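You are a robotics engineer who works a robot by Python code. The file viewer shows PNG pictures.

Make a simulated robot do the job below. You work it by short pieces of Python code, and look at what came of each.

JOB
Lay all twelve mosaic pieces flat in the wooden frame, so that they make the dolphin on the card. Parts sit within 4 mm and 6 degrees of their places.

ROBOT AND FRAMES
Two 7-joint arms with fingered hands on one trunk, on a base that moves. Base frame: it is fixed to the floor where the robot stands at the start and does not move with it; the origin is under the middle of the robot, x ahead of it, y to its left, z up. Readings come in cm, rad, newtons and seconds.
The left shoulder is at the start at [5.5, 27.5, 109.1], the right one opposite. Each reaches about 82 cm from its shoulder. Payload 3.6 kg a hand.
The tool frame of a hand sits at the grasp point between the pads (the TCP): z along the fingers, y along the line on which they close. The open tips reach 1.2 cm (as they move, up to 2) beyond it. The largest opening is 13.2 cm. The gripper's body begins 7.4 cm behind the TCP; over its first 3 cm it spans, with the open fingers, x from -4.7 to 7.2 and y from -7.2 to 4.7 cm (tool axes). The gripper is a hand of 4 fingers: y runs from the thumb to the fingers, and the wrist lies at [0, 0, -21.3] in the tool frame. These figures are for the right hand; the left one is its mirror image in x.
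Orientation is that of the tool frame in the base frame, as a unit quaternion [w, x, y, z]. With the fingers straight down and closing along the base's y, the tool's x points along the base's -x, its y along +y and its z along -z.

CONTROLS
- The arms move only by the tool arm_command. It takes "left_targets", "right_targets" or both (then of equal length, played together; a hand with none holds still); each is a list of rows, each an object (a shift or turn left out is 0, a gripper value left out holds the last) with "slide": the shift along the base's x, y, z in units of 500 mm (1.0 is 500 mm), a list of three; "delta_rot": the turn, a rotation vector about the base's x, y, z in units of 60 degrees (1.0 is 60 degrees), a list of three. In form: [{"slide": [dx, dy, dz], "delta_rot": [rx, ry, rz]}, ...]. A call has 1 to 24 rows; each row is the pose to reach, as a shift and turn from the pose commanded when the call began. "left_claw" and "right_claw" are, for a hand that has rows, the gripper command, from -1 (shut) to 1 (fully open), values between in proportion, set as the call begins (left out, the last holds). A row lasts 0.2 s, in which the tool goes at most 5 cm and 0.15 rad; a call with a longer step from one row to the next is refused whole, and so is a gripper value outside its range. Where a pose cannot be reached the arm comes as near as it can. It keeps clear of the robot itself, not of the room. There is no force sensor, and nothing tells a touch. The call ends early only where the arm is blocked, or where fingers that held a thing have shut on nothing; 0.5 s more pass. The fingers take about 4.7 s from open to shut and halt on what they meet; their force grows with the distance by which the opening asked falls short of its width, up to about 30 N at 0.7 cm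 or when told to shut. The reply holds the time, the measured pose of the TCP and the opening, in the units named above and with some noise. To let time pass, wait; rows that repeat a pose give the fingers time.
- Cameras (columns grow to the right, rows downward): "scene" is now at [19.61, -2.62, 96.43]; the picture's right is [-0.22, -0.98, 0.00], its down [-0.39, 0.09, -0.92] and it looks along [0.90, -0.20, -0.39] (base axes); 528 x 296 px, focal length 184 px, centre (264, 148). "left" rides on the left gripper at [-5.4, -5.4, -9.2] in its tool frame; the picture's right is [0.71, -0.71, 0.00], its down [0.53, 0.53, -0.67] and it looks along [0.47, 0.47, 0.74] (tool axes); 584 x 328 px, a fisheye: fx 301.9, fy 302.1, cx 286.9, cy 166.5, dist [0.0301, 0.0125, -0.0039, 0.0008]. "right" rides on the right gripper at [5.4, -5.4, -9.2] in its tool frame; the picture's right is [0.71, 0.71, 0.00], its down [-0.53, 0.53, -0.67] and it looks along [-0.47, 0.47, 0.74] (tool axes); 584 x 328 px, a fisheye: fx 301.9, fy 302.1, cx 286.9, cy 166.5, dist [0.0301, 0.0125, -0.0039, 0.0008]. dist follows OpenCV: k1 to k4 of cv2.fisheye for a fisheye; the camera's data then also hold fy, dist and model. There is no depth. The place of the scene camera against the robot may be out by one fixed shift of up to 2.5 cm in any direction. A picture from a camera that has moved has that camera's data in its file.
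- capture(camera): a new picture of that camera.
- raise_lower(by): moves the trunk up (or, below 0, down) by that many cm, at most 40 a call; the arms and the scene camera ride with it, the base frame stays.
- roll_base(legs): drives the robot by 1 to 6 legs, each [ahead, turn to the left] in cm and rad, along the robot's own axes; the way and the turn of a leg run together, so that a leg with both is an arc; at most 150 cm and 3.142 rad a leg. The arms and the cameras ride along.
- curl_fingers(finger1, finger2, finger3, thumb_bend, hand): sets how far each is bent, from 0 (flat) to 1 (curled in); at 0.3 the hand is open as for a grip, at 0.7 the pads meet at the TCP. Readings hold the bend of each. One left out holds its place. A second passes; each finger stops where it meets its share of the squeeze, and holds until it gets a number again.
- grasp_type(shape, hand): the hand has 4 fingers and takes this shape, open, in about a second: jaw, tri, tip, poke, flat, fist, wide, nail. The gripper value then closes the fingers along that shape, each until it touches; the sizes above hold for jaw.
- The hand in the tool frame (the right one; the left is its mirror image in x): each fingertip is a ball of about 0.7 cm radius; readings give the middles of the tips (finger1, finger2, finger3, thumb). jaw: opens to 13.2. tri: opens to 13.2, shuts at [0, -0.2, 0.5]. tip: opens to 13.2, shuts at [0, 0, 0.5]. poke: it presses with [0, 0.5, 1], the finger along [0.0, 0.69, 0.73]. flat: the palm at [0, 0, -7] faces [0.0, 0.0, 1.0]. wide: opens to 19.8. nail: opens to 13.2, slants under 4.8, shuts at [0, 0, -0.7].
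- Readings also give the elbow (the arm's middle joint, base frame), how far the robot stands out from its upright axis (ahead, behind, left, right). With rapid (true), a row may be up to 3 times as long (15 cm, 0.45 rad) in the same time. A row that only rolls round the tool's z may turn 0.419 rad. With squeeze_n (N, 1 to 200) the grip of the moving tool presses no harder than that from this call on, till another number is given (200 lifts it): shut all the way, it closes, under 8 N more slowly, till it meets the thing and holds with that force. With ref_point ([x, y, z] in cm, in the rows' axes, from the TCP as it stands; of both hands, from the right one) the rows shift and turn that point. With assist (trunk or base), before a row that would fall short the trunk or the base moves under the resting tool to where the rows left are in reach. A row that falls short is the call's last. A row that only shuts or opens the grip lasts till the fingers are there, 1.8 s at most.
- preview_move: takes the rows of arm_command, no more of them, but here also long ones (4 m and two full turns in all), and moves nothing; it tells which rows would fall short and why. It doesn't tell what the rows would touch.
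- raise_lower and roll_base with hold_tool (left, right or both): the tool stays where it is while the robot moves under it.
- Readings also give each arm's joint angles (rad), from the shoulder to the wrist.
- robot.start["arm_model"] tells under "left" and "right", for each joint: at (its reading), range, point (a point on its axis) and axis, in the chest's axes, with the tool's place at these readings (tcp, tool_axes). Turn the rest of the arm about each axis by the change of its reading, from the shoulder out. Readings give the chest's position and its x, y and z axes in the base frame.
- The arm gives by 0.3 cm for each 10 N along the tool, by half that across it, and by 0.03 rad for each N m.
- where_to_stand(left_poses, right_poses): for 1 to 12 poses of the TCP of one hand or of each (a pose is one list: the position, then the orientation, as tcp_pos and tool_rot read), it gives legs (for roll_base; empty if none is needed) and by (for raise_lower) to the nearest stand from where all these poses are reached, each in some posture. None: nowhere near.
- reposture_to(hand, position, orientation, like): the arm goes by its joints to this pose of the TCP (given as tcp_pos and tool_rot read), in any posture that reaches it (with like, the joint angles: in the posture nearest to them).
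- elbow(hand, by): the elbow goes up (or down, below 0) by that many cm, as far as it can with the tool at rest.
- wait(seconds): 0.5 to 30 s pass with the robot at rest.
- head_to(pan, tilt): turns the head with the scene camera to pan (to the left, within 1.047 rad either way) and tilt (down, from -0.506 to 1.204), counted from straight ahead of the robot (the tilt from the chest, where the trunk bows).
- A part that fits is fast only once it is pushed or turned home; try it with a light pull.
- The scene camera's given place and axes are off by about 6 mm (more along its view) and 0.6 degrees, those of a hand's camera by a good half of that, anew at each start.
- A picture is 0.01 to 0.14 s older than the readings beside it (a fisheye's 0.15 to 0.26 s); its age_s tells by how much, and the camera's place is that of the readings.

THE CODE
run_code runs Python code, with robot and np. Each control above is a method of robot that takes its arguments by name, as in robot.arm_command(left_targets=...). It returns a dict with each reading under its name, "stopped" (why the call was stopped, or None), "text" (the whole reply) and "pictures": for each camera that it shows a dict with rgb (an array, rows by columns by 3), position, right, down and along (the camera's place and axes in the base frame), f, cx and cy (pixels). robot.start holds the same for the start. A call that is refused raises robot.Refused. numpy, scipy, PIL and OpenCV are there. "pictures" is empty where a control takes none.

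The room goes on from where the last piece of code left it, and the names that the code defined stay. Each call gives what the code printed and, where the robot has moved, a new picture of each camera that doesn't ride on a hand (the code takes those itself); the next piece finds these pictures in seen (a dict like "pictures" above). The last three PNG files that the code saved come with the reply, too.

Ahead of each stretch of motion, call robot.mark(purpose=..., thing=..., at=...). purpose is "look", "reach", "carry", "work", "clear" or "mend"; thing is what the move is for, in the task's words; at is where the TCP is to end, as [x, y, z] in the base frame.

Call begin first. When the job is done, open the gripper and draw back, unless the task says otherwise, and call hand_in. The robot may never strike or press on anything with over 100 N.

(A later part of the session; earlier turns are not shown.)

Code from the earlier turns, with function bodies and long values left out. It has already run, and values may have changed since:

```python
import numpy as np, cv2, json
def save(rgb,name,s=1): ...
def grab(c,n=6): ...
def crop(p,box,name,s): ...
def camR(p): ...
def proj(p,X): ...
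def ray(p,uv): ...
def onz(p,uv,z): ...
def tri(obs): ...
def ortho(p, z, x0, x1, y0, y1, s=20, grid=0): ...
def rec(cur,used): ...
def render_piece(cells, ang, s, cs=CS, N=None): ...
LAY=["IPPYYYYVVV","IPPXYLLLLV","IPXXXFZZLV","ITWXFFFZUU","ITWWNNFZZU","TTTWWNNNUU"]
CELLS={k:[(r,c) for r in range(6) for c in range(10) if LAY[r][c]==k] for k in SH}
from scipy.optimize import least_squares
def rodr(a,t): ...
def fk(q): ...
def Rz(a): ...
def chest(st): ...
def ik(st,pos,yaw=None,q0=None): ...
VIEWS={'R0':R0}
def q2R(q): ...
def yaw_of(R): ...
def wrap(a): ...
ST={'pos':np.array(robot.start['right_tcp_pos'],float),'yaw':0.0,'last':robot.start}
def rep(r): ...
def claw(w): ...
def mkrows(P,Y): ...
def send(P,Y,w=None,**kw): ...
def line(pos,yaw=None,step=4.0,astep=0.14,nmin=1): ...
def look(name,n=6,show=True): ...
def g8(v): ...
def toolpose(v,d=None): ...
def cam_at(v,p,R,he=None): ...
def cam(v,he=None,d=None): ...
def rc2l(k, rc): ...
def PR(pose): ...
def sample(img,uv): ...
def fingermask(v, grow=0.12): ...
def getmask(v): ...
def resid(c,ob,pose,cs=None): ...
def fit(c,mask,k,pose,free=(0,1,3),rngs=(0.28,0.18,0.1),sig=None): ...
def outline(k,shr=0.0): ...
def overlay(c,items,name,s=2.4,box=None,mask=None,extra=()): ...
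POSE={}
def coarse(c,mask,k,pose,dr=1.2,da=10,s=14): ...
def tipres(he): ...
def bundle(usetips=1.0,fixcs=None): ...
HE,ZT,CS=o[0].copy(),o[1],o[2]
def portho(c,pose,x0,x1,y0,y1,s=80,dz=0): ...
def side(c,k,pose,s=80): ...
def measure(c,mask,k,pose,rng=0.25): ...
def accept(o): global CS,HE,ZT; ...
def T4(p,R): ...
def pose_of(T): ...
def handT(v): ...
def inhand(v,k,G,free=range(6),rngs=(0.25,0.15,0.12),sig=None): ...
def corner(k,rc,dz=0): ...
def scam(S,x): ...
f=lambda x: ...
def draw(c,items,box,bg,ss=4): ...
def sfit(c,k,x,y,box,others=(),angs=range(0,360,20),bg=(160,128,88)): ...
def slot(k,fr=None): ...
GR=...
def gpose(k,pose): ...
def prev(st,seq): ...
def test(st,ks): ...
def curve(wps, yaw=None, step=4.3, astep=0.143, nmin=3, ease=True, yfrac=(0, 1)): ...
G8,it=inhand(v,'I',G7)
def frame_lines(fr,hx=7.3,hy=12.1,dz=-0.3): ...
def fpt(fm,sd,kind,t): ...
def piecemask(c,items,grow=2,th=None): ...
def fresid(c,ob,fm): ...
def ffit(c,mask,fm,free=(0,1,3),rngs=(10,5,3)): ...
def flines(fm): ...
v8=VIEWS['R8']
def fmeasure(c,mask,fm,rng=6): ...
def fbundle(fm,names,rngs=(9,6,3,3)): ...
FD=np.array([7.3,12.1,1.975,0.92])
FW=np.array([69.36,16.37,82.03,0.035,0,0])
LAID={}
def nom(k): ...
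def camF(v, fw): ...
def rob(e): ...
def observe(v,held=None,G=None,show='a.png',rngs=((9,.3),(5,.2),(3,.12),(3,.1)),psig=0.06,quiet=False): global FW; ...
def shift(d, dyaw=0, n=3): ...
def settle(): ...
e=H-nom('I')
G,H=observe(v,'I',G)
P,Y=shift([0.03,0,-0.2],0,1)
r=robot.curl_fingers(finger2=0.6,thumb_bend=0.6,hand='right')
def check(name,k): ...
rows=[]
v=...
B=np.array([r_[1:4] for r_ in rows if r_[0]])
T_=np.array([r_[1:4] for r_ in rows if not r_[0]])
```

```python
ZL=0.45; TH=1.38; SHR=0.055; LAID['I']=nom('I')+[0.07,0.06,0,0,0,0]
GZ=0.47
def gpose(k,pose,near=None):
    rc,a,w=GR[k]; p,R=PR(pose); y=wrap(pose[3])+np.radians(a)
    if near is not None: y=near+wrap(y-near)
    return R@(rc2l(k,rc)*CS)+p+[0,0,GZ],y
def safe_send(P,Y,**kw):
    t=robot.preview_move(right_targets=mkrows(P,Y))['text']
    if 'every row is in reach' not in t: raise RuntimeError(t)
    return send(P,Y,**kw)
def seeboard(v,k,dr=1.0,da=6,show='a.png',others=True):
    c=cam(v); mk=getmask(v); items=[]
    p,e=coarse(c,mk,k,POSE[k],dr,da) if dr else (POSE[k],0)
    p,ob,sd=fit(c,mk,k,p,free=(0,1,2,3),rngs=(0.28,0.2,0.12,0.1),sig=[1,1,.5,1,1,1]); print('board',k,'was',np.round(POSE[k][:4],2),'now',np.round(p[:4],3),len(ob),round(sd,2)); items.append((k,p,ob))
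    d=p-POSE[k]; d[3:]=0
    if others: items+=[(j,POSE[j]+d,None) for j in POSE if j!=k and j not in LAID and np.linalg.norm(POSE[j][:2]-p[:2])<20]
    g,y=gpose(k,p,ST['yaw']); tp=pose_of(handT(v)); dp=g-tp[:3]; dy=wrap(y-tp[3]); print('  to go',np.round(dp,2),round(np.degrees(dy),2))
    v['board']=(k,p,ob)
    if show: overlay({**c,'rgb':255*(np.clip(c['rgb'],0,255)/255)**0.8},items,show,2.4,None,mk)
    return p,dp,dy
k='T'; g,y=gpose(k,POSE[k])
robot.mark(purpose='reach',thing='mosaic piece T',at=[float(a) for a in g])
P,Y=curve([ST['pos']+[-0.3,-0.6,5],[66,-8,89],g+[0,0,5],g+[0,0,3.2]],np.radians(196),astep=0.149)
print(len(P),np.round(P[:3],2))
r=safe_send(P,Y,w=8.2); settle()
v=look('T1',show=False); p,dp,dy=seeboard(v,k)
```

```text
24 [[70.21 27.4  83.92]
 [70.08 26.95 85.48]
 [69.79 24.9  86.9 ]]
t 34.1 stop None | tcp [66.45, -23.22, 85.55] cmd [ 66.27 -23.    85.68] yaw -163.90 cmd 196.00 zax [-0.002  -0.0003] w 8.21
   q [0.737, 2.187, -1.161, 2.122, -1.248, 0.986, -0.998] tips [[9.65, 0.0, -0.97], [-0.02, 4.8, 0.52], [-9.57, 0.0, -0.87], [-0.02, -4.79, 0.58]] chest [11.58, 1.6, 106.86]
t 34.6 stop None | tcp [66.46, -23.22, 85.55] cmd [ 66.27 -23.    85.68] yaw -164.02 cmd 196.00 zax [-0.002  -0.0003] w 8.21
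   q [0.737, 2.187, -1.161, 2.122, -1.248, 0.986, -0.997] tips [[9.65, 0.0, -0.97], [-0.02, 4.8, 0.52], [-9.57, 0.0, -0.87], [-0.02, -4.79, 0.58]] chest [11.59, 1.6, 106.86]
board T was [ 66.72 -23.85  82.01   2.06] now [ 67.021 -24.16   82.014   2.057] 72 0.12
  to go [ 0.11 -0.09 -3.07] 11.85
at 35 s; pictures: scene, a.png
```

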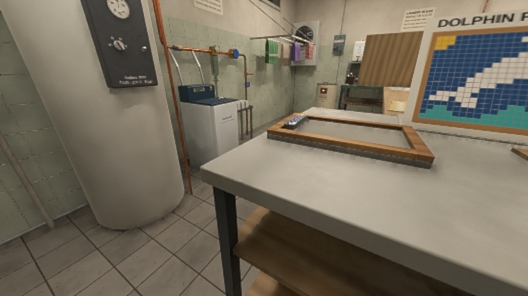

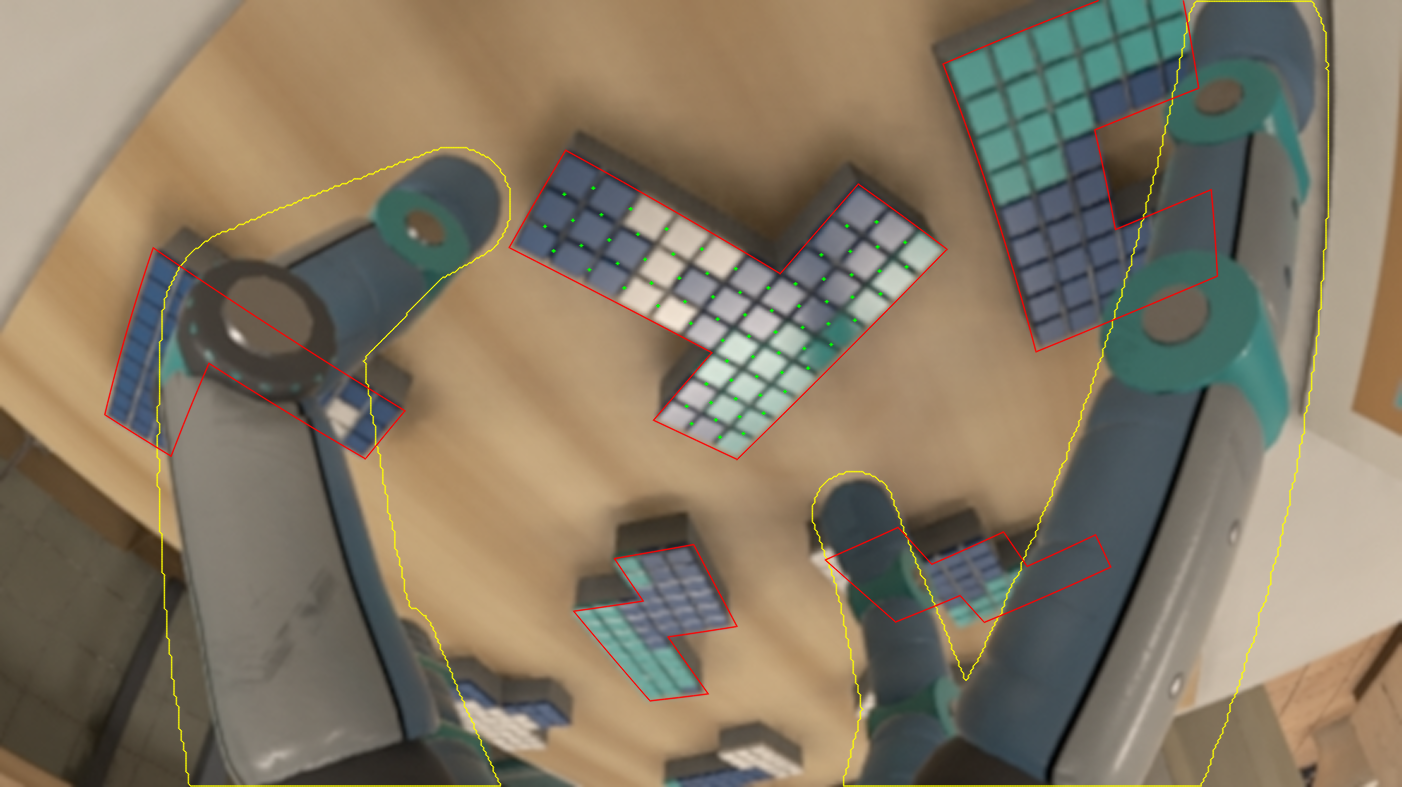

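```python
DB=p-POSE[k]; DB[2:]=0
for j in POSE:
    if j!=k: POSE[j]=POSE[j]+DB
POSE[k]=p
def down(dp,dy,n=4,**kw):
    u=np.array([0.3,0.65,0.9,1.0]) if n==4 else np.array([0.45,0.85,1.0]) if n==3 else np.arange(1,n+1)/n
    return send([ST['pos']+np.array([dp[0]*min(1,1.6*a),dp[1]*min(1,1.6*a),dp[2]*a]) for a in u],[ST['yaw']+dy*min(1,1.6*a) for a in u],**kw)
r=down(dp+[0,0,-0.05],dy,squeeze_n=12); settle()
v=look('T2',show=False); p,dp,dy=seeboard(v,k,0)
```

```text
t 35.6 stop None | tcp [66.43, -23.14, 82.7] cmd [ 66.38 -23.09  82.57] yaw -152.23 cmd 207.85 zax [-0.0034 -0.0029] w 8.21
   q [0.703, 2.124, -1.197, 2.11, -1.319, 0.927, -1.162] tips [[9.65, 0.0, -0.97], [-0.02, 4.8, 0.52], [-9.57, 0.0, -0.87], [-0.02, -4.79, 0.58]] chest [11.59, 1.6, 106.85]
t 36.1 stop None | tcp [66.42, -23.15, 82.72] cmd [ 66.38 -23.09  82.57] yaw -152.34 cmd 207.85 zax [-0.0034 -0.0029] w 8.21
   q [0.703, 2.124, -1.197, 2.11, -1.319, 0.927, -1.162] tips [[9.65, 0.0, -0.97], [-0.02, 4.8, 0.52], [-9.57, 0.0, -0.87], [-0.02, -4.79, 0.58]] chest [11.59, 1.6, 106.86]
board T was [ 67.02 -24.16  82.01   2.06] now [ 66.885 -24.112  82.197   2.056] 72 0.17
  to go [ 0.02 -0.11 -0.05] 0.12
at 36 s; pictures: scene, a.png
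```

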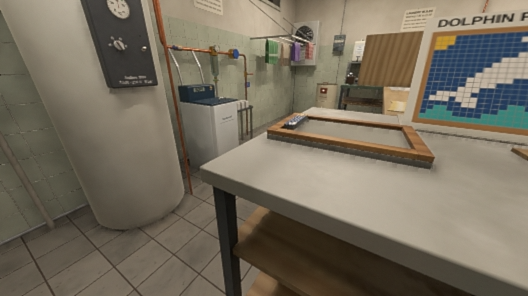

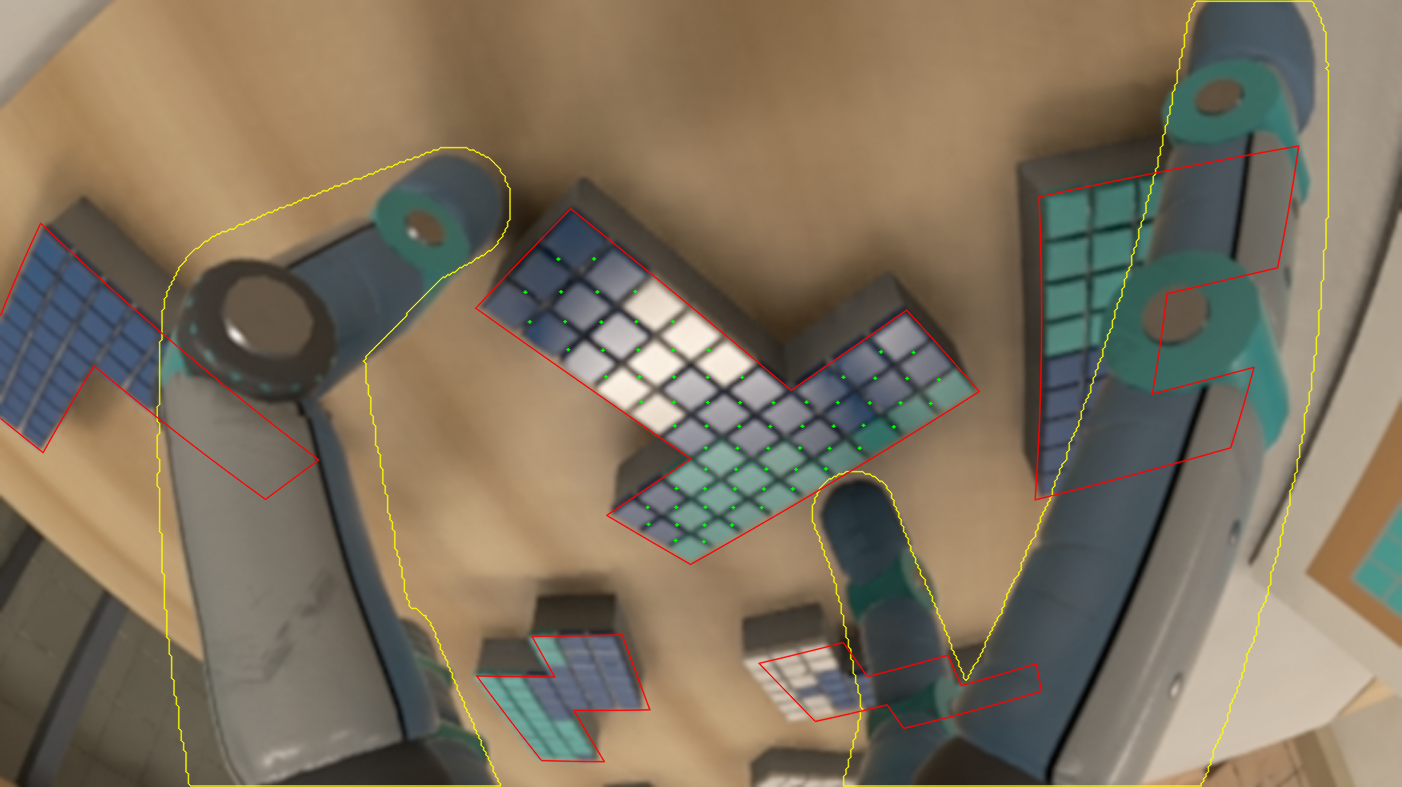

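```python
def pinch(k,v,p,name):
    b={1:0.69,2:0.62,3:0.55}[GR[k][2]]
    G0=np.linalg.inv(handT(v))@T4(*PR(p))
    r=robot.curl_fingers(finger1=0.0,finger3=0.0,finger2=b,thumb_bend=b,hand='right'); rep(r)
    t=r['right_fingertips']; print('tip gap minus width %.2f'%(t[1][1]-t[3][1]-GR[k][2]*CS+2*SHR))
    v=look(name,show=False); G,it=inhand(v,k,G0,rngs=(0.3,0.2,0.12,0.1)); overlay(cam(v),[it],'a.png',2.4); return G
G=pinch(k,v,p,'T3')
```

```text
t 38.0 stop None | tcp [66.39, -23.13, 82.72] cmd [ 66.38 -23.09  82.57] yaw -152.34 cmd 207.85 zax [-0.0034 -0.0029] w 8.76
   q [0.703, 2.124, -1.196, 2.112, -1.323, 0.927, -1.159] tips [[9.73, -0.03, -1.01], [0.05, 4.95, 0.66], [-9.7, 0.01, -1.02], [0.01, -2.93, 0.55]] chest [11.57, 1.61, 106.86]
tip gap minus width 0.79
held T [ 66.922 -24.236  82.176   2.056   0.016   0.012] in hand [ 0.04   1.226 -0.545 -1.568 -0.021  0.001] 61 0.18
at 38 s; pictures: scene, a.png
```

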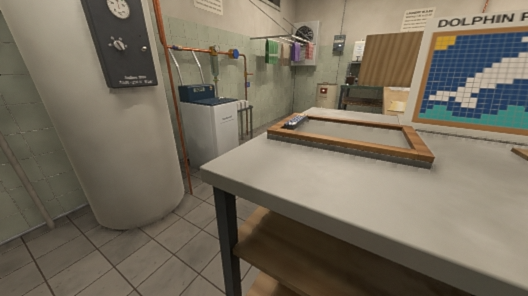

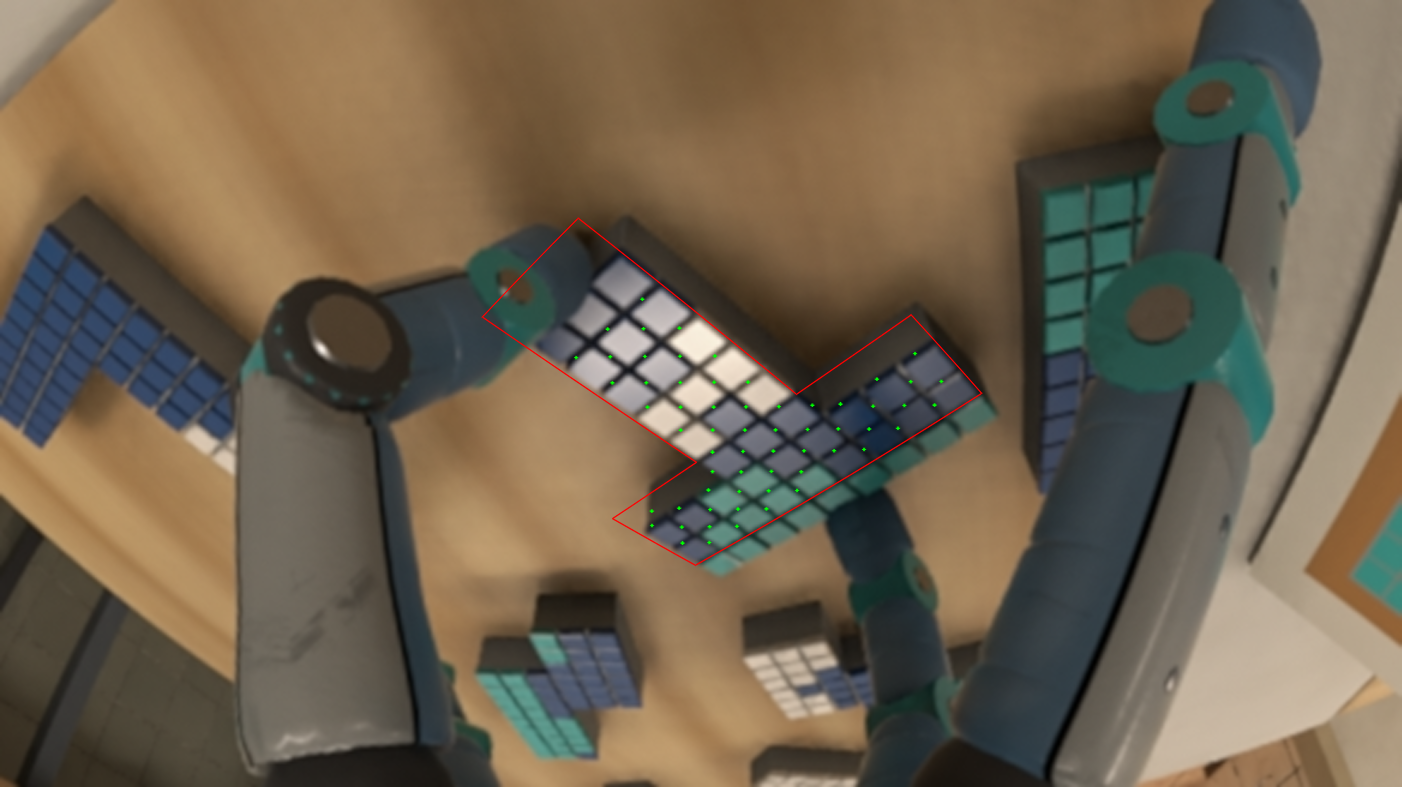

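```python
G0=G.copy(); G0[1,3]+=0.8
G,it=inhand(VIEWS['T3'],k,G0)
gt,yt=gpose(k,pose_of(T4(*PR(FW))@T4(*PR(nom(k)))))
robot.mark(purpose='carry',thing='mosaic piece T',at=[float(a) for a in gt])
p0=ST['pos'].copy(); r=send([p0+[0,0,.5],p0+[0,0,1.3],p0+[0,0,2]],[ST['yaw']]*3); print(r['right_bend'])
v=look('T4',show=False); G,it=inhand(v,k,G); overlay(cam(v),[it],'a.png',2.4);
```

```text
held T [ 67.298 -24.931  82.176   2.056   0.017   0.01 ] in hand [ 0.029  2.017 -0.546 -1.569 -0.02   0.004] 64 0.13
t 38.8 stop None | tcp [66.23, -23.28, 84.5] cmd [ 66.38 -23.09  84.57] yaw -152.34 cmd 207.85 zax [-0.0039 -0.001 ] w 8.76
   q [0.723, 2.162, -1.176, 2.119, -1.276, 0.96, -1.187] tips [[9.73, -0.03, -1.01], [0.05, 4.95, 0.66], [-9.7, 0.01, -1.02], [0.01, -2.93, 0.55]] chest [11.58, 1.6, 106.86]
[0.01, 0.44, 0.01, 0.56]
held T [ 67.167 -25.127  83.924   2.056   0.027   0.017] in hand [ 0.025  2.072 -0.574 -1.569 -0.031  0.001] 64 0.14
at 39 s; pictures: scene, a.png
```

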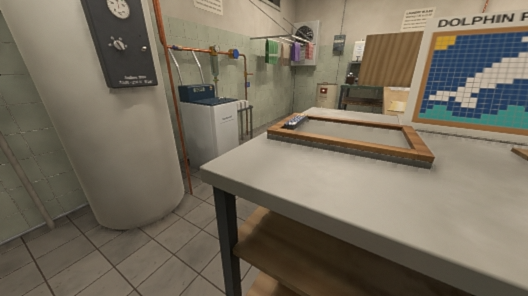

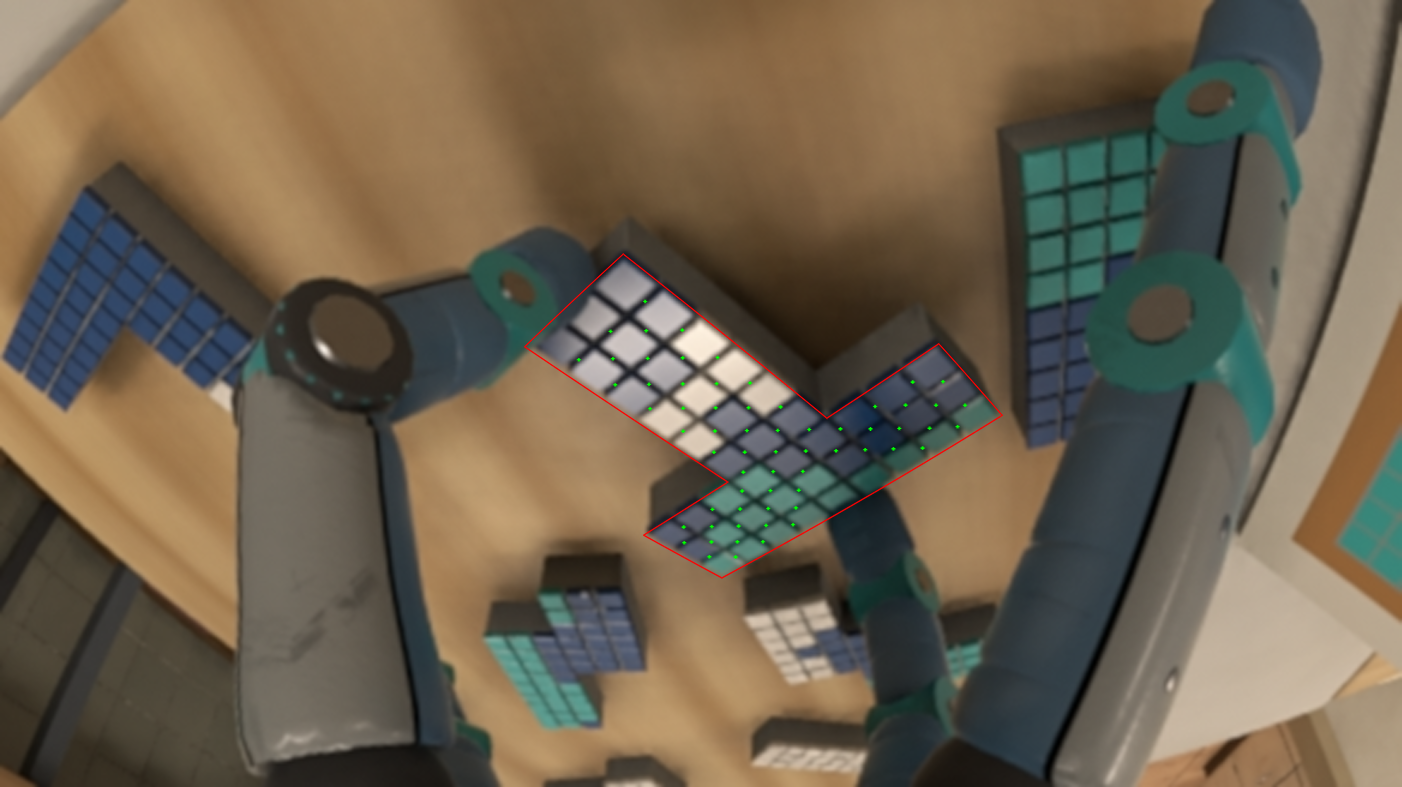

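```python
FCMD=np.array([69.3,16.55,82.03,0.035,0,0])
def hand_for(k,G,off):
    h=pose_of(T4(*PR(FCMD))@T4(*PR(nom(k)+np.r_[off,0,0,0]))@np.linalg.inv(T4(*PR(pose_of(G)[:4]))))
    a=np.radians(GR[k][1]); return h[:3],a+wrap(h[3]-a)
def carry(k,G,off,via=(66,-10,87.5),lift=3.5):
    global FW
    g,y=hand_for(k,G,off); p0=ST['pos']
    robot.mark(purpose='carry',thing='mosaic piece '+k,at=[float(a) for a in g-[0,0,off[2]-0.9]])
    P,Y=curve([p0+[0,0,lift],via,g+[0,-2.5,2.2],g],y,astep=0.149); print(len(P),np.round(np.array(P[:4])-p0,2).tolist())
    r=safe_send(P,Y); settle(); FW=np.array([69.4,16.45,82.03,0.036,0,0]); return r
carry(k,G,[0,-0.2,2.0],lift=2)
v=look('T5',show=False); G,H=observe(v,k,G)
```

```text
15 [[-0.01, 0.39, 1.05], [-0.08, 2.85, 1.84], [-0.2, 6.79, 2.48], [-0.24, 10.79, 2.64]]
t 42.3 stop None | tcp [66.65, 24.41, 84.78] cmd [66.53 24.63 85.05] yaw 91.62 cmd 91.89 zax [-0.0057  0.0027] w 8.8
   q [1.391, 0.658, -1.089, 1.171, -1.717, 1.627, 1.452] tips [[9.82, -0.08, -1.05], [0.05, 4.95, 0.66], [-9.81, -0.07, -1.13], [0.03, -2.95, 0.5]] chest [11.39, 1.58, 106.85]
t 42.8 stop None | tcp [66.67, 24.43, 84.78] cmd [66.53 24.63 85.05] yaw 91.78 cmd 91.89 zax [-0.0043  0.0042] w 8.8
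   q [1.391, 0.658, -1.089, 1.171, -1.719, 1.627, 1.449] tips [[9.82, -0.08, -1.05], [0.05, 4.95, 0.66], [-9.81, -0.07, -1.13], [0.03, -2.95, 0.5]] chest [11.4, 1.57, 106.85]
held T [64.619 24.367 84.235  0.03   0.005 -0.03 ] in hand [-0.002  2.05  -0.554 -1.572 -0.035 -0.   ] 64 0.15
frame [69.153 16.496 81.951  0.04  -0.001 -0.001] sd [0.018 0.013 0.013 0.001] edges 75 rms 0.10
  laid I off mm 1.0 0.3 deg -0.37 n 33 rms 0.07
  HELD T off mm 3.4 -3.6 up 18.4 deg -0.57 tilt 0.27 -1.67
  tcp in frame [-2.163  8.025  2.837  1.562  0.005  0.005]
at 43 s; pictures: scene, a.png
```

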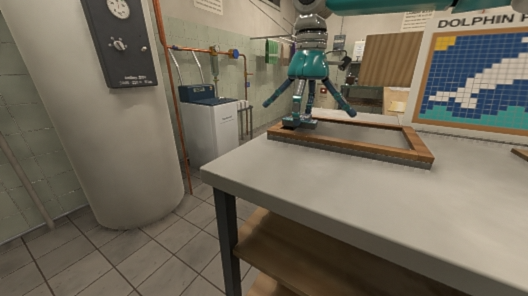

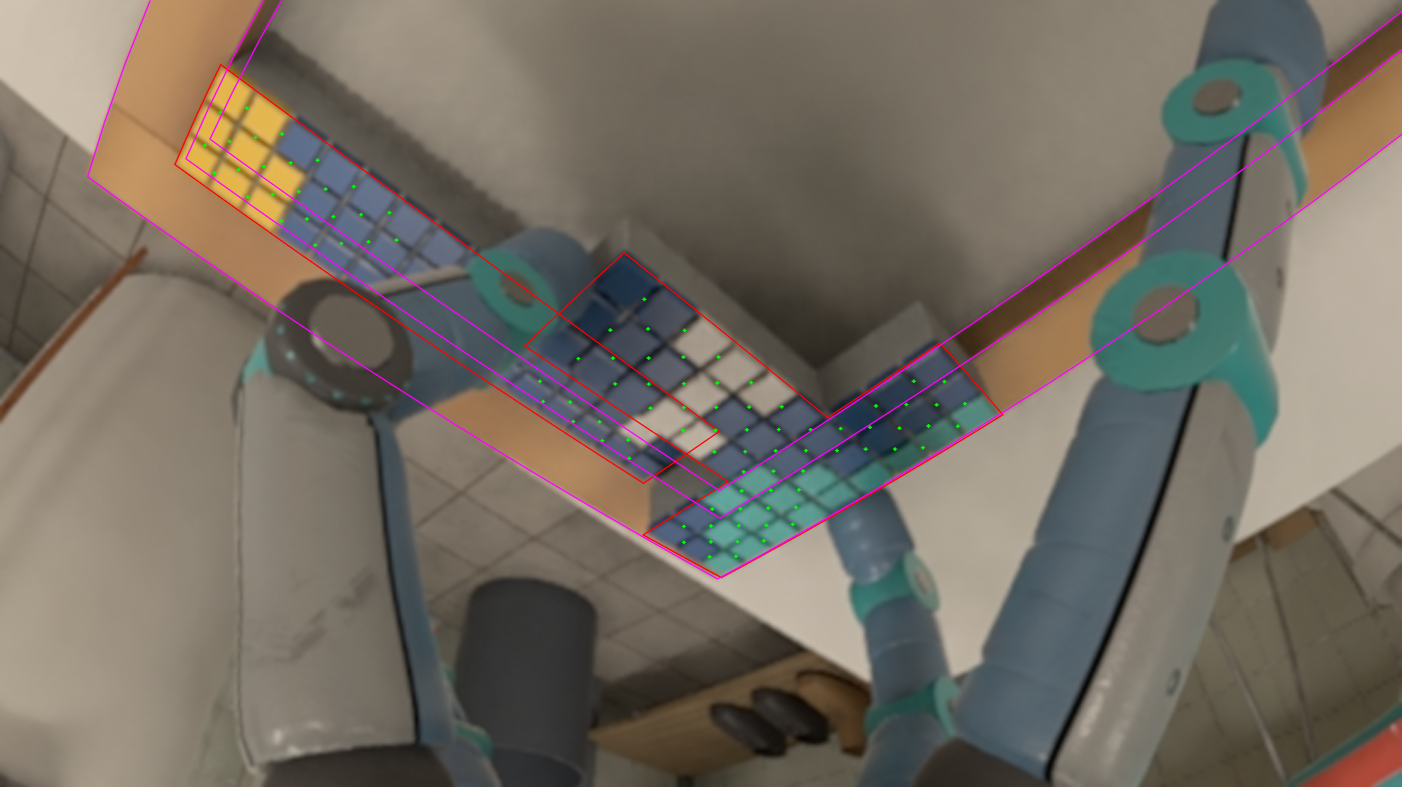

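```python
MOV=[]
def step(k,name,x,y,up,deg=0.0,n=2,extra=(0,0,0),lead=1.0):
    # aim: offsets in mm from the piece's place
    global G,H,v
    e=H-nom(k); d=np.array([x,y,up])/10-e[:3]+np.array(extra)/10; da=np.radians(deg)-e[3]; H0=H.copy(); q0=np.array(ST['last']['right_joint angles'])
    dw=Rz(FW[3])@d; u=np.arange(1,n+1)/n
    send([ST['pos']+dw*[min(1,a*lead),min(1,a*lead),a] for a in u],[ST['yaw']+da*min(1,a*lead) for a in u]); settle()
    v=look(name,show=False); G,H=observe(v,k,G); a=H-H0
    MOV.append((name,d,da,a,q0,np.array(ST['last']['right_joint angles'])))
    print('asked mm',np.round(d*10,1),round(np.degrees(da),2),'got',np.round(a[:3]*10,1),round(np.degrees(a[3]),2)); gaps(k,H)
def gaps(k,H,z=None):
    # least gaps (mm) of the piece's lower edge toward far,left,near,right
    z=-TH if z is None else z; p,R=PR(H); res={}
    for nm,(dr,dc) in (('far',(-1,0)),('near',(1,0)),('left',(0,-1)),('right',(0,1))):
        n=np.array([-dr,-dc,0.]); gs={}
        for r,c in CELLS[k]:
            r2,c2=r+dr,c+dc; j=LAY[r2][c2] if 0<=r2<6 and 0<=c2<10 else 'rim'
            if j==k or (j!='rim' and j not in LAID): continue
            for s in(-.47,.47):
                rc=(r+.5+dr*.5+s*abs(dc),c+.5+dc*.5+s*abs(dr)); a=(R@(rc2l(k,rc)*CS+[0,0,z])+p)@n-SHR
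                if j=='rim': b=FD[0] if dr else FD[1]
                else: pj,Rj=PR(LAID[j]); b=(Rj@(rc2l(j,rc)*CS)+pj)@n+SHR
                gs[j]=min(gs.get(j,99),round(float(b-a)*10,1))
        res[nm]=gs
    print('  gaps',res); return res
step(k,'T6',-0.3,-1.5,16.0,-0.1)
```

```text
t 44.0 stop None | tcp [66.34, 24.53, 84.6] cmd [66.15 24.82 84.81] yaw 92.27 cmd 92.36 zax [-0.0057  0.0027] w 8.8
   q [1.391, 0.653, -1.091, 1.175, -1.719, 1.625, 1.449] tips [[9.82, -0.08, -1.05], [0.05, 4.95, 0.66], [-9.81, -0.07, -1.13], [0.03, -2.95, 0.5]] chest [11.4, 1.57, 106.85]
t 44.5 stop None | tcp [66.34, 24.54, 84.62] cmd [66.15 24.82 84.81] yaw 92.27 cmd 92.36 zax [-0.0057  0.0027] w 8.8
   q [1.391, 0.653, -1.091, 1.173, -1.719, 1.625, 1.449] tips [[9.82, -0.08, -1.05], [0.05, 4.95, 0.66], [-9.81, -0.07, -1.13], [0.03, -2.95, 0.5]] chest [11.4, 1.57, 106.85]
held T [64.287 24.46  84.076  0.037  0.005 -0.029] in hand [-0.     2.051 -0.556 -1.573 -0.035 -0.001] 64 0.15
frame [69.16  16.404 81.939  0.038 -0.002 -0.   ] sd [0.021 0.012 0.015 0.001] edges 71 rms 0.09
  laid I off mm 1.0 0.3 deg -0.34 n 32 rms 0.07
  HELD T off mm 0.0 -1.7 up 17.0 deg -0.06 tilt 0.31 -1.66
  tcp in frame [-2.505  8.234  2.696  1.572  0.005  0.006]
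asked mm [-3.7  2.1 -2.4] 0.47 got [-3.4  1.9 -1.4] 0.51
  gaps {'far': {'I': 1.6}, 'near': {'rim': 1.9}, 'left': {'I': 3.1, 'rim': 3.1}, 'right': {}}
at 45 s; pictures: scene, a.png
```

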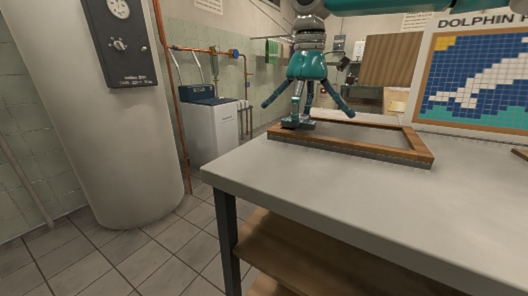

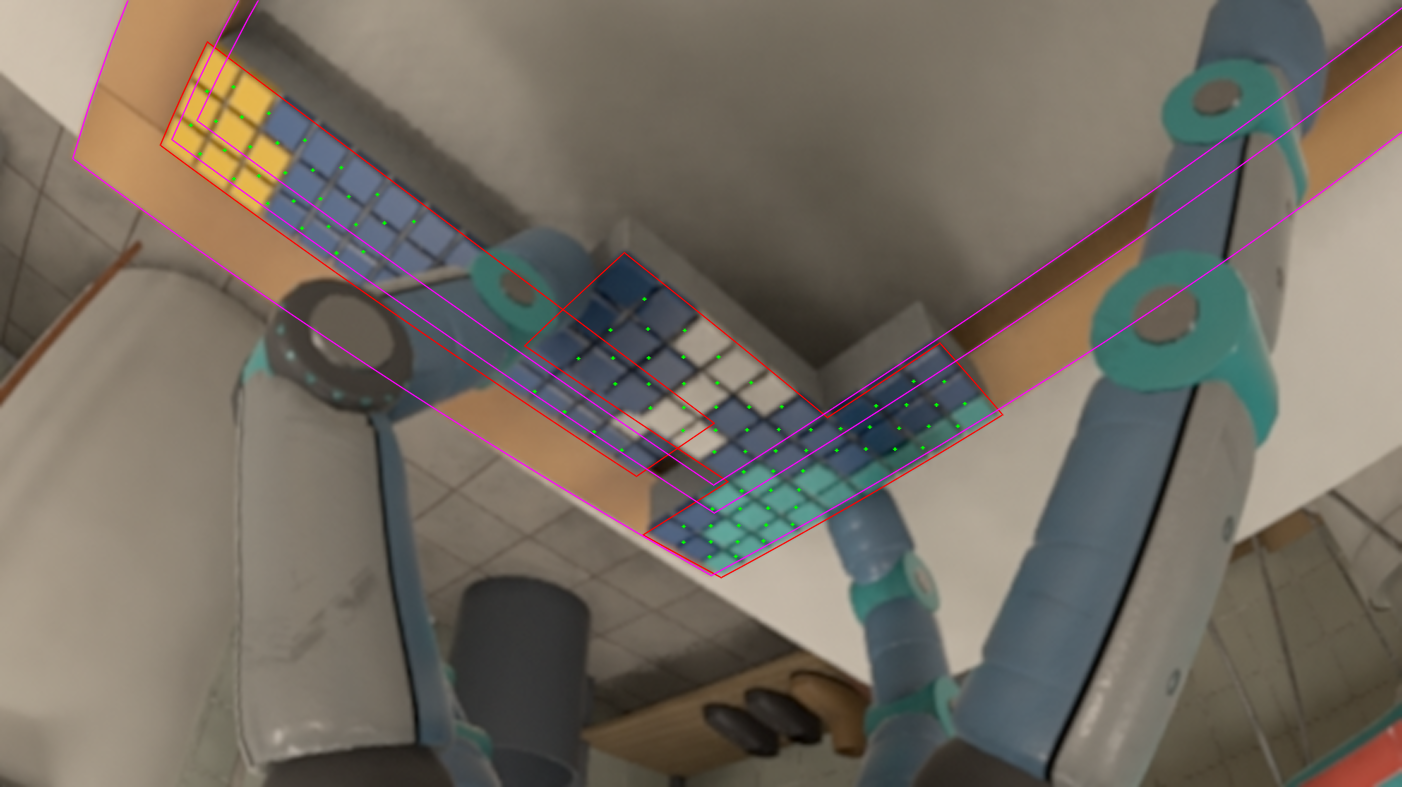

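```python
step(k,'T7',-0.7,0.2,5.8,-0.1,n=4)
```

```text
t 45.6 stop None | tcp [66.15, 24.85, 83.79] cmd [66.07 25.   83.69] yaw 92.27 cmd 92.32 zax [-0.0057  0.0027] w 8.82
   q [1.381, 0.642, -1.096, 1.169, -1.728, 1.611, 1.452] tips [[9.82, -0.08, -1.05], [0.05, 4.95, 0.66], [-9.81, -0.07, -1.13], [0.02, -2.99, 0.41]] chest [11.39, 1.56, 106.86]
t 46.1 stop None | tcp [66.15, 24.85, 83.79] cmd [66.07 25.   83.69] yaw 92.27 cmd 92.32 zax [-0.0072  0.0041] w 8.82
   q [1.381, 0.642, -1.096, 1.169, -1.726, 1.611, 1.45] tips [[9.82, -0.08, -1.05], [0.05, 4.95, 0.66], [-9.81, -0.07, -1.13], [0.02, -2.99, 0.41]] chest [11.4, 1.57, 106.85]
held T [64.153 24.781 83.329  0.037  0.008 -0.01 ] in hand [ 0.008  1.995 -0.475 -1.573 -0.017 -0.003] 64 0.15
frame [69.171 16.531 81.907  0.039 -0.001  0.   ] sd [0.021 0.012 0.015 0.001] edges 66 rms 0.12
  laid I off mm 1.0 0.2 deg -0.33 n 35 rms 0.11
  HELD T off mm -1.3 0.4 up 9.8 deg -0.12 tilt 0.51 -0.60
  tcp in frame [-2.692  8.429  1.894  1.571  0.006  0.007]
asked mm [ -0.7   1.9 -11.2] -0.04 got [-1.3  2.1 -7.2] -0.05
  gaps {'far': {'I': 3.1}, 'near': {'rim': 0.3}, 'left': {'I': 0.9, 'rim': 1.0}, 'right': {}}
at 46 s; pictures: scene, a.png
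```

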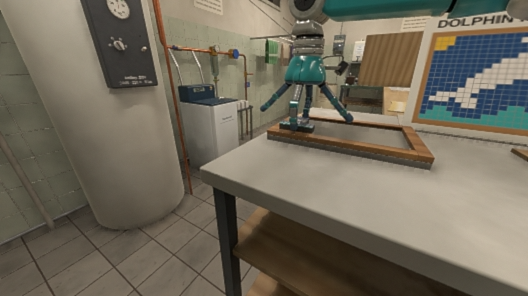

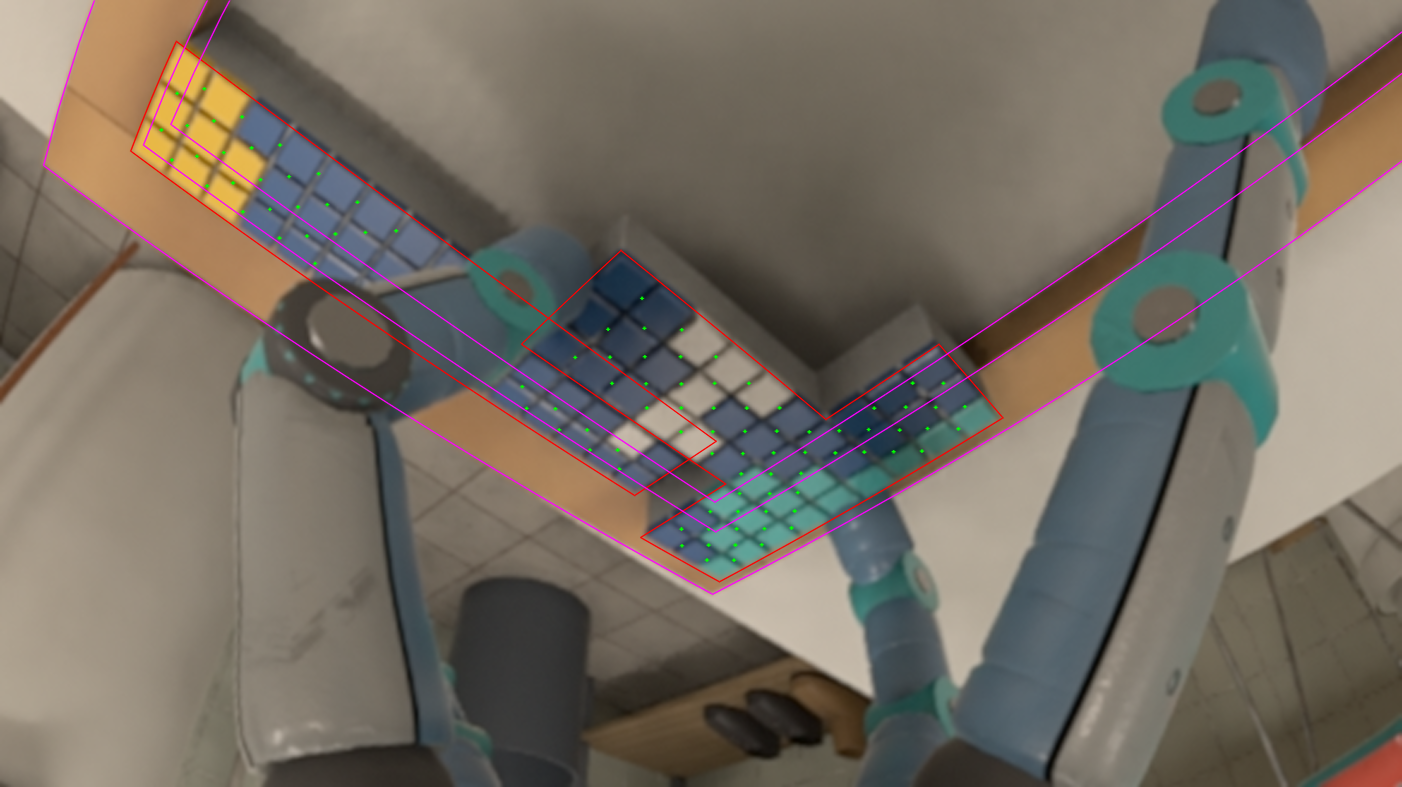

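```python
def gba(groups,fit_he=True):
    # groups: list of lists of view names ; within a group the laid pieces have not moved
    names=[n for g in groups for n in g]; gi={n:i for i,g in enumerate(groups) for n in g}
    keys=sorted({(gi[n],k) for n in names for k in VIEWS[n]['po']})
    L0={kk:[VIEWS[n]['L'][kk[1]] for n in groups[kk[0]] if kk[1] in VIEWS[n]['po']][-1] for kk in keys}
    x0=np.concatenate([FD,[ZL,1.0,0,0],HE[3:]]+[VIEWS[n]['fw'] for n in names]+[L0[kk][[0,1,3]] for kk in keys]); o1=11+6*len(names)
    def f(x,split=False):
        out=[]; fm=np.r_[0,0,0,0,x[:4]]; he=np.r_[HE[:3],x[8:11]]
        for i,n in enumerate(names):
            v=VIEWS[n]; fw=x[11+6*i:17+6*i]; p,R=toolpose(v); pf,Rf=PR(fw); c=cam_at(v,Rf.T@(p-pf),Rf.T@R,he)
            c.update(f=c['f']*x[5],fy=c['fy']*x[5],cx=c['cx']+x[6],cy=c['cy']+x[7])
            out.append(rob(fresid(c,v['fo'],fm)/0.3))
            for k,ob in v['po'].items():
                j=o1+3*keys.index((gi[n],k)); out.append(rob(resid(c,ob,[x[j],x[j+1],x[4],x[j+2]])/0.25))
            out.append(fw[4:]/0.003)
        out+=[x[8:11]/0.007,[(x[5]-1)/IS[0],x[6]/IS[1],x[7]/IS[1],(x[1]-x[0]-4.8)/0.003,(x[3]+x[4]-1.38)/0.03]]
        return np.concatenate(out)
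    r=least_squares(f,x0,x_scale='jac'); sd=np.sqrt(np.diag(np.linalg.pinv(r.jac.T@r.jac)))
    print('cost %.1f'%r.cost,'dims',np.round(r.x[:11],4),'\n  sd',np.round(sd[:11],4))
    for i,kk in enumerate(keys): e=r.x[o1+3*i:][:3]-nom(kk[1])[[0,1,3]]; print('  ',kk,np.round(e*[10,10,57.3],2),end='')
    print(); return r.x
keepL=dict(LAID); keepFW=FW.copy(); LAID={}
FW=np.array([69.13,16.37,82.0,0.037,0,0]); observe(v8,'I',G8,show=None)
LAID=keepL; FW=keepFW
for IS in ((1e-5,0.01),(0.004,1.0)): x=gba([['R8','R9','R10','R11','R12','T5','T6','T7']])
```

```text
held I [67.54   9.467 91.58   1.07   0.017  0.011] in hand [ 0.019  0.078 -0.56  -0.001  0.015 -0.006] 56 0.16
frame [69.101 16.495 82.069  0.038  0.002 -0.001] sd [0.008 0.011 0.007 0.001] edges 177 rms 0.14
  HELD I off mm -30.2 -177.4 up 90.8 deg 59.14 tilt 0.87 0.64
  tcp in frame [-1.759 -7.002 10.087  1.033  0.002  0.001]
cost 91.7 dims [ 7.2769 12.0771  1.9644  0.9248  0.4219  1.      0.0002  0.0002  0.0006 -0.0045 -0.    ] 
  sd [0.0076 0.0083 0.003  0.0026 0.0112 0.     0.01   0.01   0.0011 0.0011 0.007 ]
   (0, 'I') [ 0.89  0.21 -0.24]
cost 89.9 dims [ 7.2804 12.0804  1.9666  0.925   0.4221  0.9977  0.9473  0.5531 -0.0016 -0.0037 -0.    ] 
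  sd [0.0084 0.009  0.0038 0.0028 0.0117 0.0022 0.6524 0.5218 0.0016 0.0016 0.007 ]
   (0, 'I') [ 0.89  0.28 -0.24]
at 46 s; pictures: none, as the robot has not moved
```

```python
FD=np.array([7.277,12.077,1.964,0.925]); ZL=0.425; SHR=0.05; WALL=(7.25,12.05); TH=1.35
import inspect
def gaps(k,H,z=None,quiet=False):
    z=-TH if z is None else z; p,R=PR(H); res={}
    for nm,(dr,dc) in (('far',(-1,0)),('near',(1,0)),('left',(0,-1)),('right',(0,1))):
        n=np.array([-dr,-dc,0.]); gs={}
        for r,c in CELLS[k]:
            r2,c2=r+dr,c+dc; j=LAY[r2][c2] if 0<=r2<6 and 0<=c2<10 else 'rim'
            if j==k or (j!='rim' and j not in LAID): continue
            for s in(-.47,.47):
                rc=(r+.5+dr*.5+s*abs(dc),c+.5+dc*.5+s*abs(dr)); a=(R@(rc2l(k,rc)*CS+[0,0,z])+p)@n-SHR
                if j=='rim': b=WALL[0] if dr else WALL[1]
                else: pj,Rj=PR(LAID[j]); b=(Rj@(rc2l(j,rc)*CS)+pj)@n+SHR
                gs[j]=min(gs.get(j,99),round(float(b-a)*10,1))
        res[nm]=gs
    if not quiet: print('  gaps',k,res)
    return res
robot.mark(purpose='mend',thing='mosaic piece T',at=[float(a) for a in ST['pos']+[0.11,-0.02,0]])
p0=ST['pos'].copy()
r=send([p0+[0,0,.38],p0+[.11,-.02,.4],p0+[.11,-.02,.18],p0+[.11,-.02,0]],[ST['yaw']]*4); settle()
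v=look('T8',show=False); G,H=observe(v,k,G); gaps(k,H);
```

```text
t 47.1 stop None | tcp [66.27, 24.84, 83.73] cmd [66.18 24.98 83.69] yaw 92.27 cmd 92.32 zax [-0.0043  0.0013] w 8.81
   q [1.379, 0.641, -1.098, 1.164, -1.728, 1.607, 1.447] tips [[9.82, -0.08, -1.05], [0.05, 4.95, 0.66], [-9.81, -0.07, -1.13], [0.05, -2.93, 0.44]] chest [11.4, 1.57, 106.85]
t 47.6 stop None | tcp [66.27, 24.85, 83.73] cmd [66.18 24.98 83.69] yaw 92.27 cmd 92.32 zax [-0.0043  0.0013] w 8.81
   q [1.379, 0.641, -1.098, 1.164, -1.728, 1.607, 1.447] tips [[9.82, -0.08, -1.05], [0.05, 4.95, 0.66], [-9.81, -0.07, -1.13], [-0.04, -2.97, 0.48]] chest [11.4, 1.57, 106.85]
held T [64.219 24.774 83.182  0.038  0.012 -0.027] in hand [ 0.004  2.05  -0.557 -1.572 -0.032 -0.009] 64 0.19
frame [69.167 16.555 82.116  0.038 -0.003 -0.002] sd [0.02  0.011 0.014 0.001] edges 86 rms 0.14
  laid I off mm 0.9 0.1 deg -0.30 n 36 rms 0.11
  HELD T off mm -0.7 -0.0 up 6.7 deg 0.04 tilt 0.80 -1.49
  tcp in frame [-2.58   8.394  1.642  1.573  0.004  0.006]
  gaps T {'far': {'I': 2.2}, 'near': {'rim': 0.6}, 'left': {'I': 1.0, 'rim': 0.9}, 'right': {}}
at 48 s; pictures: scene, a.png
```

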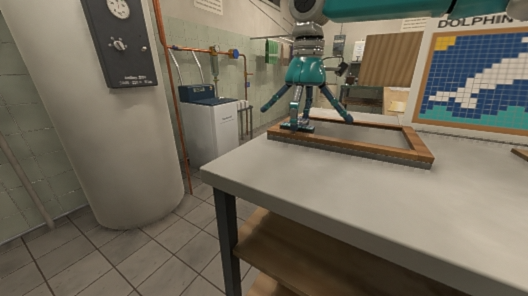

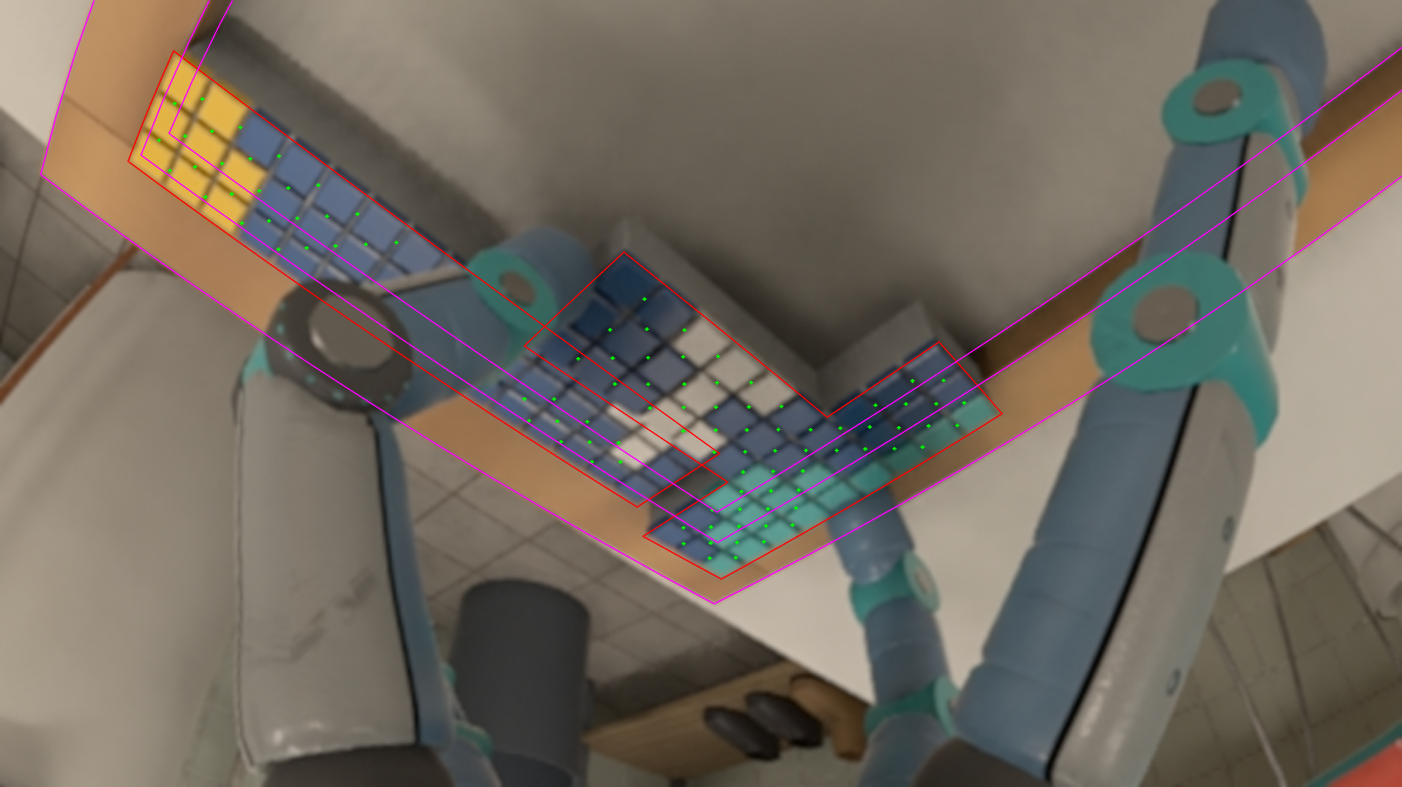

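```python
def release(k,name,d=(0,0,0),dyaw=0,db=0.04):
    global v
    if np.any(d) or dyaw:
        robot.mark(purpose='carry',thing='mosaic piece '+k,at=[float(a) for a in ST['pos']+np.array(d)/10])
        P,Y=shift(np.array(d)/10,np.radians(dyaw),2); send(P,Y)
    robot.mark(purpose='clear',thing='mosaic piece '+k,at=[float(a) for a in ST['pos']])
    b=ST['last']['right_bend']; r=robot.curl_fingers(finger2=b[1]-db,thumb_bend=b[3]-db,hand='right'); rep(r)
    LAID[k]=np.r_[H[:2]+np.array(d[:2])/10,ZL,H[3]+np.radians(dyaw),0,0]
    v=check(name,k); gaps(k,LAID[k])
release(k,'T9',(0,1.0,-0.8))
```

```text
t 48.3 stop None | tcp [66.25, 24.83, 83.56] cmd [66.17 25.08 83.61] yaw 92.27 cmd 92.32 zax [-0.0043  0.0013] w 8.81
   q [1.379, 0.635, -1.1, 1.154, -1.73, 1.606, 1.443] tips [[9.82, -0.08, -1.05], [0.05, 4.95, 0.66], [-9.81, -0.07, -1.13], [0.0, -2.93, 0.47]] chest [11.39, 1.56, 106.85]
t 49.3 stop None | tcp [66.26, 24.85, 83.54] cmd [66.17 25.08 83.61] yaw 92.27 cmd 92.32 zax [-0.0043  0.0042] w 9.54
   q [1.379, 0.635, -1.1, 1.155, -1.73, 1.604, 1.443] tips [[10.18, 0.04, -1.46], [0.01, 5.66, 0.52], [-10.22, 0.03, -1.5], [-0.08, -3.61, 0.64]] chest [11.39, 1.57, 106.85]
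frame [69.137 16.436 82.064  0.038 -0.001 -0.002] sd [0.016 0.01  0.012 0.001] edges 84 rms 0.13
  laid I off mm 0.8 0.2 deg -0.31 n 48 rms 0.14
  laid T off mm 0.6 0.8 deg 0.41 n 72 rms 0.20
  tcp in frame [-2.555  8.515  1.49   1.573  0.005  0.006]
  free fit T off mm 0.8 0.7 up 0.2 deg 0.29 tilt 0.14 -0.21 72 0.2
  gaps T {'far': {'I': 1.2}, 'near': {'rim': 1.4}, 'left': {'I': 0.1, 'rim': 0.2}, 'right': {}}
at 49 s; pictures: scene, a.png
```

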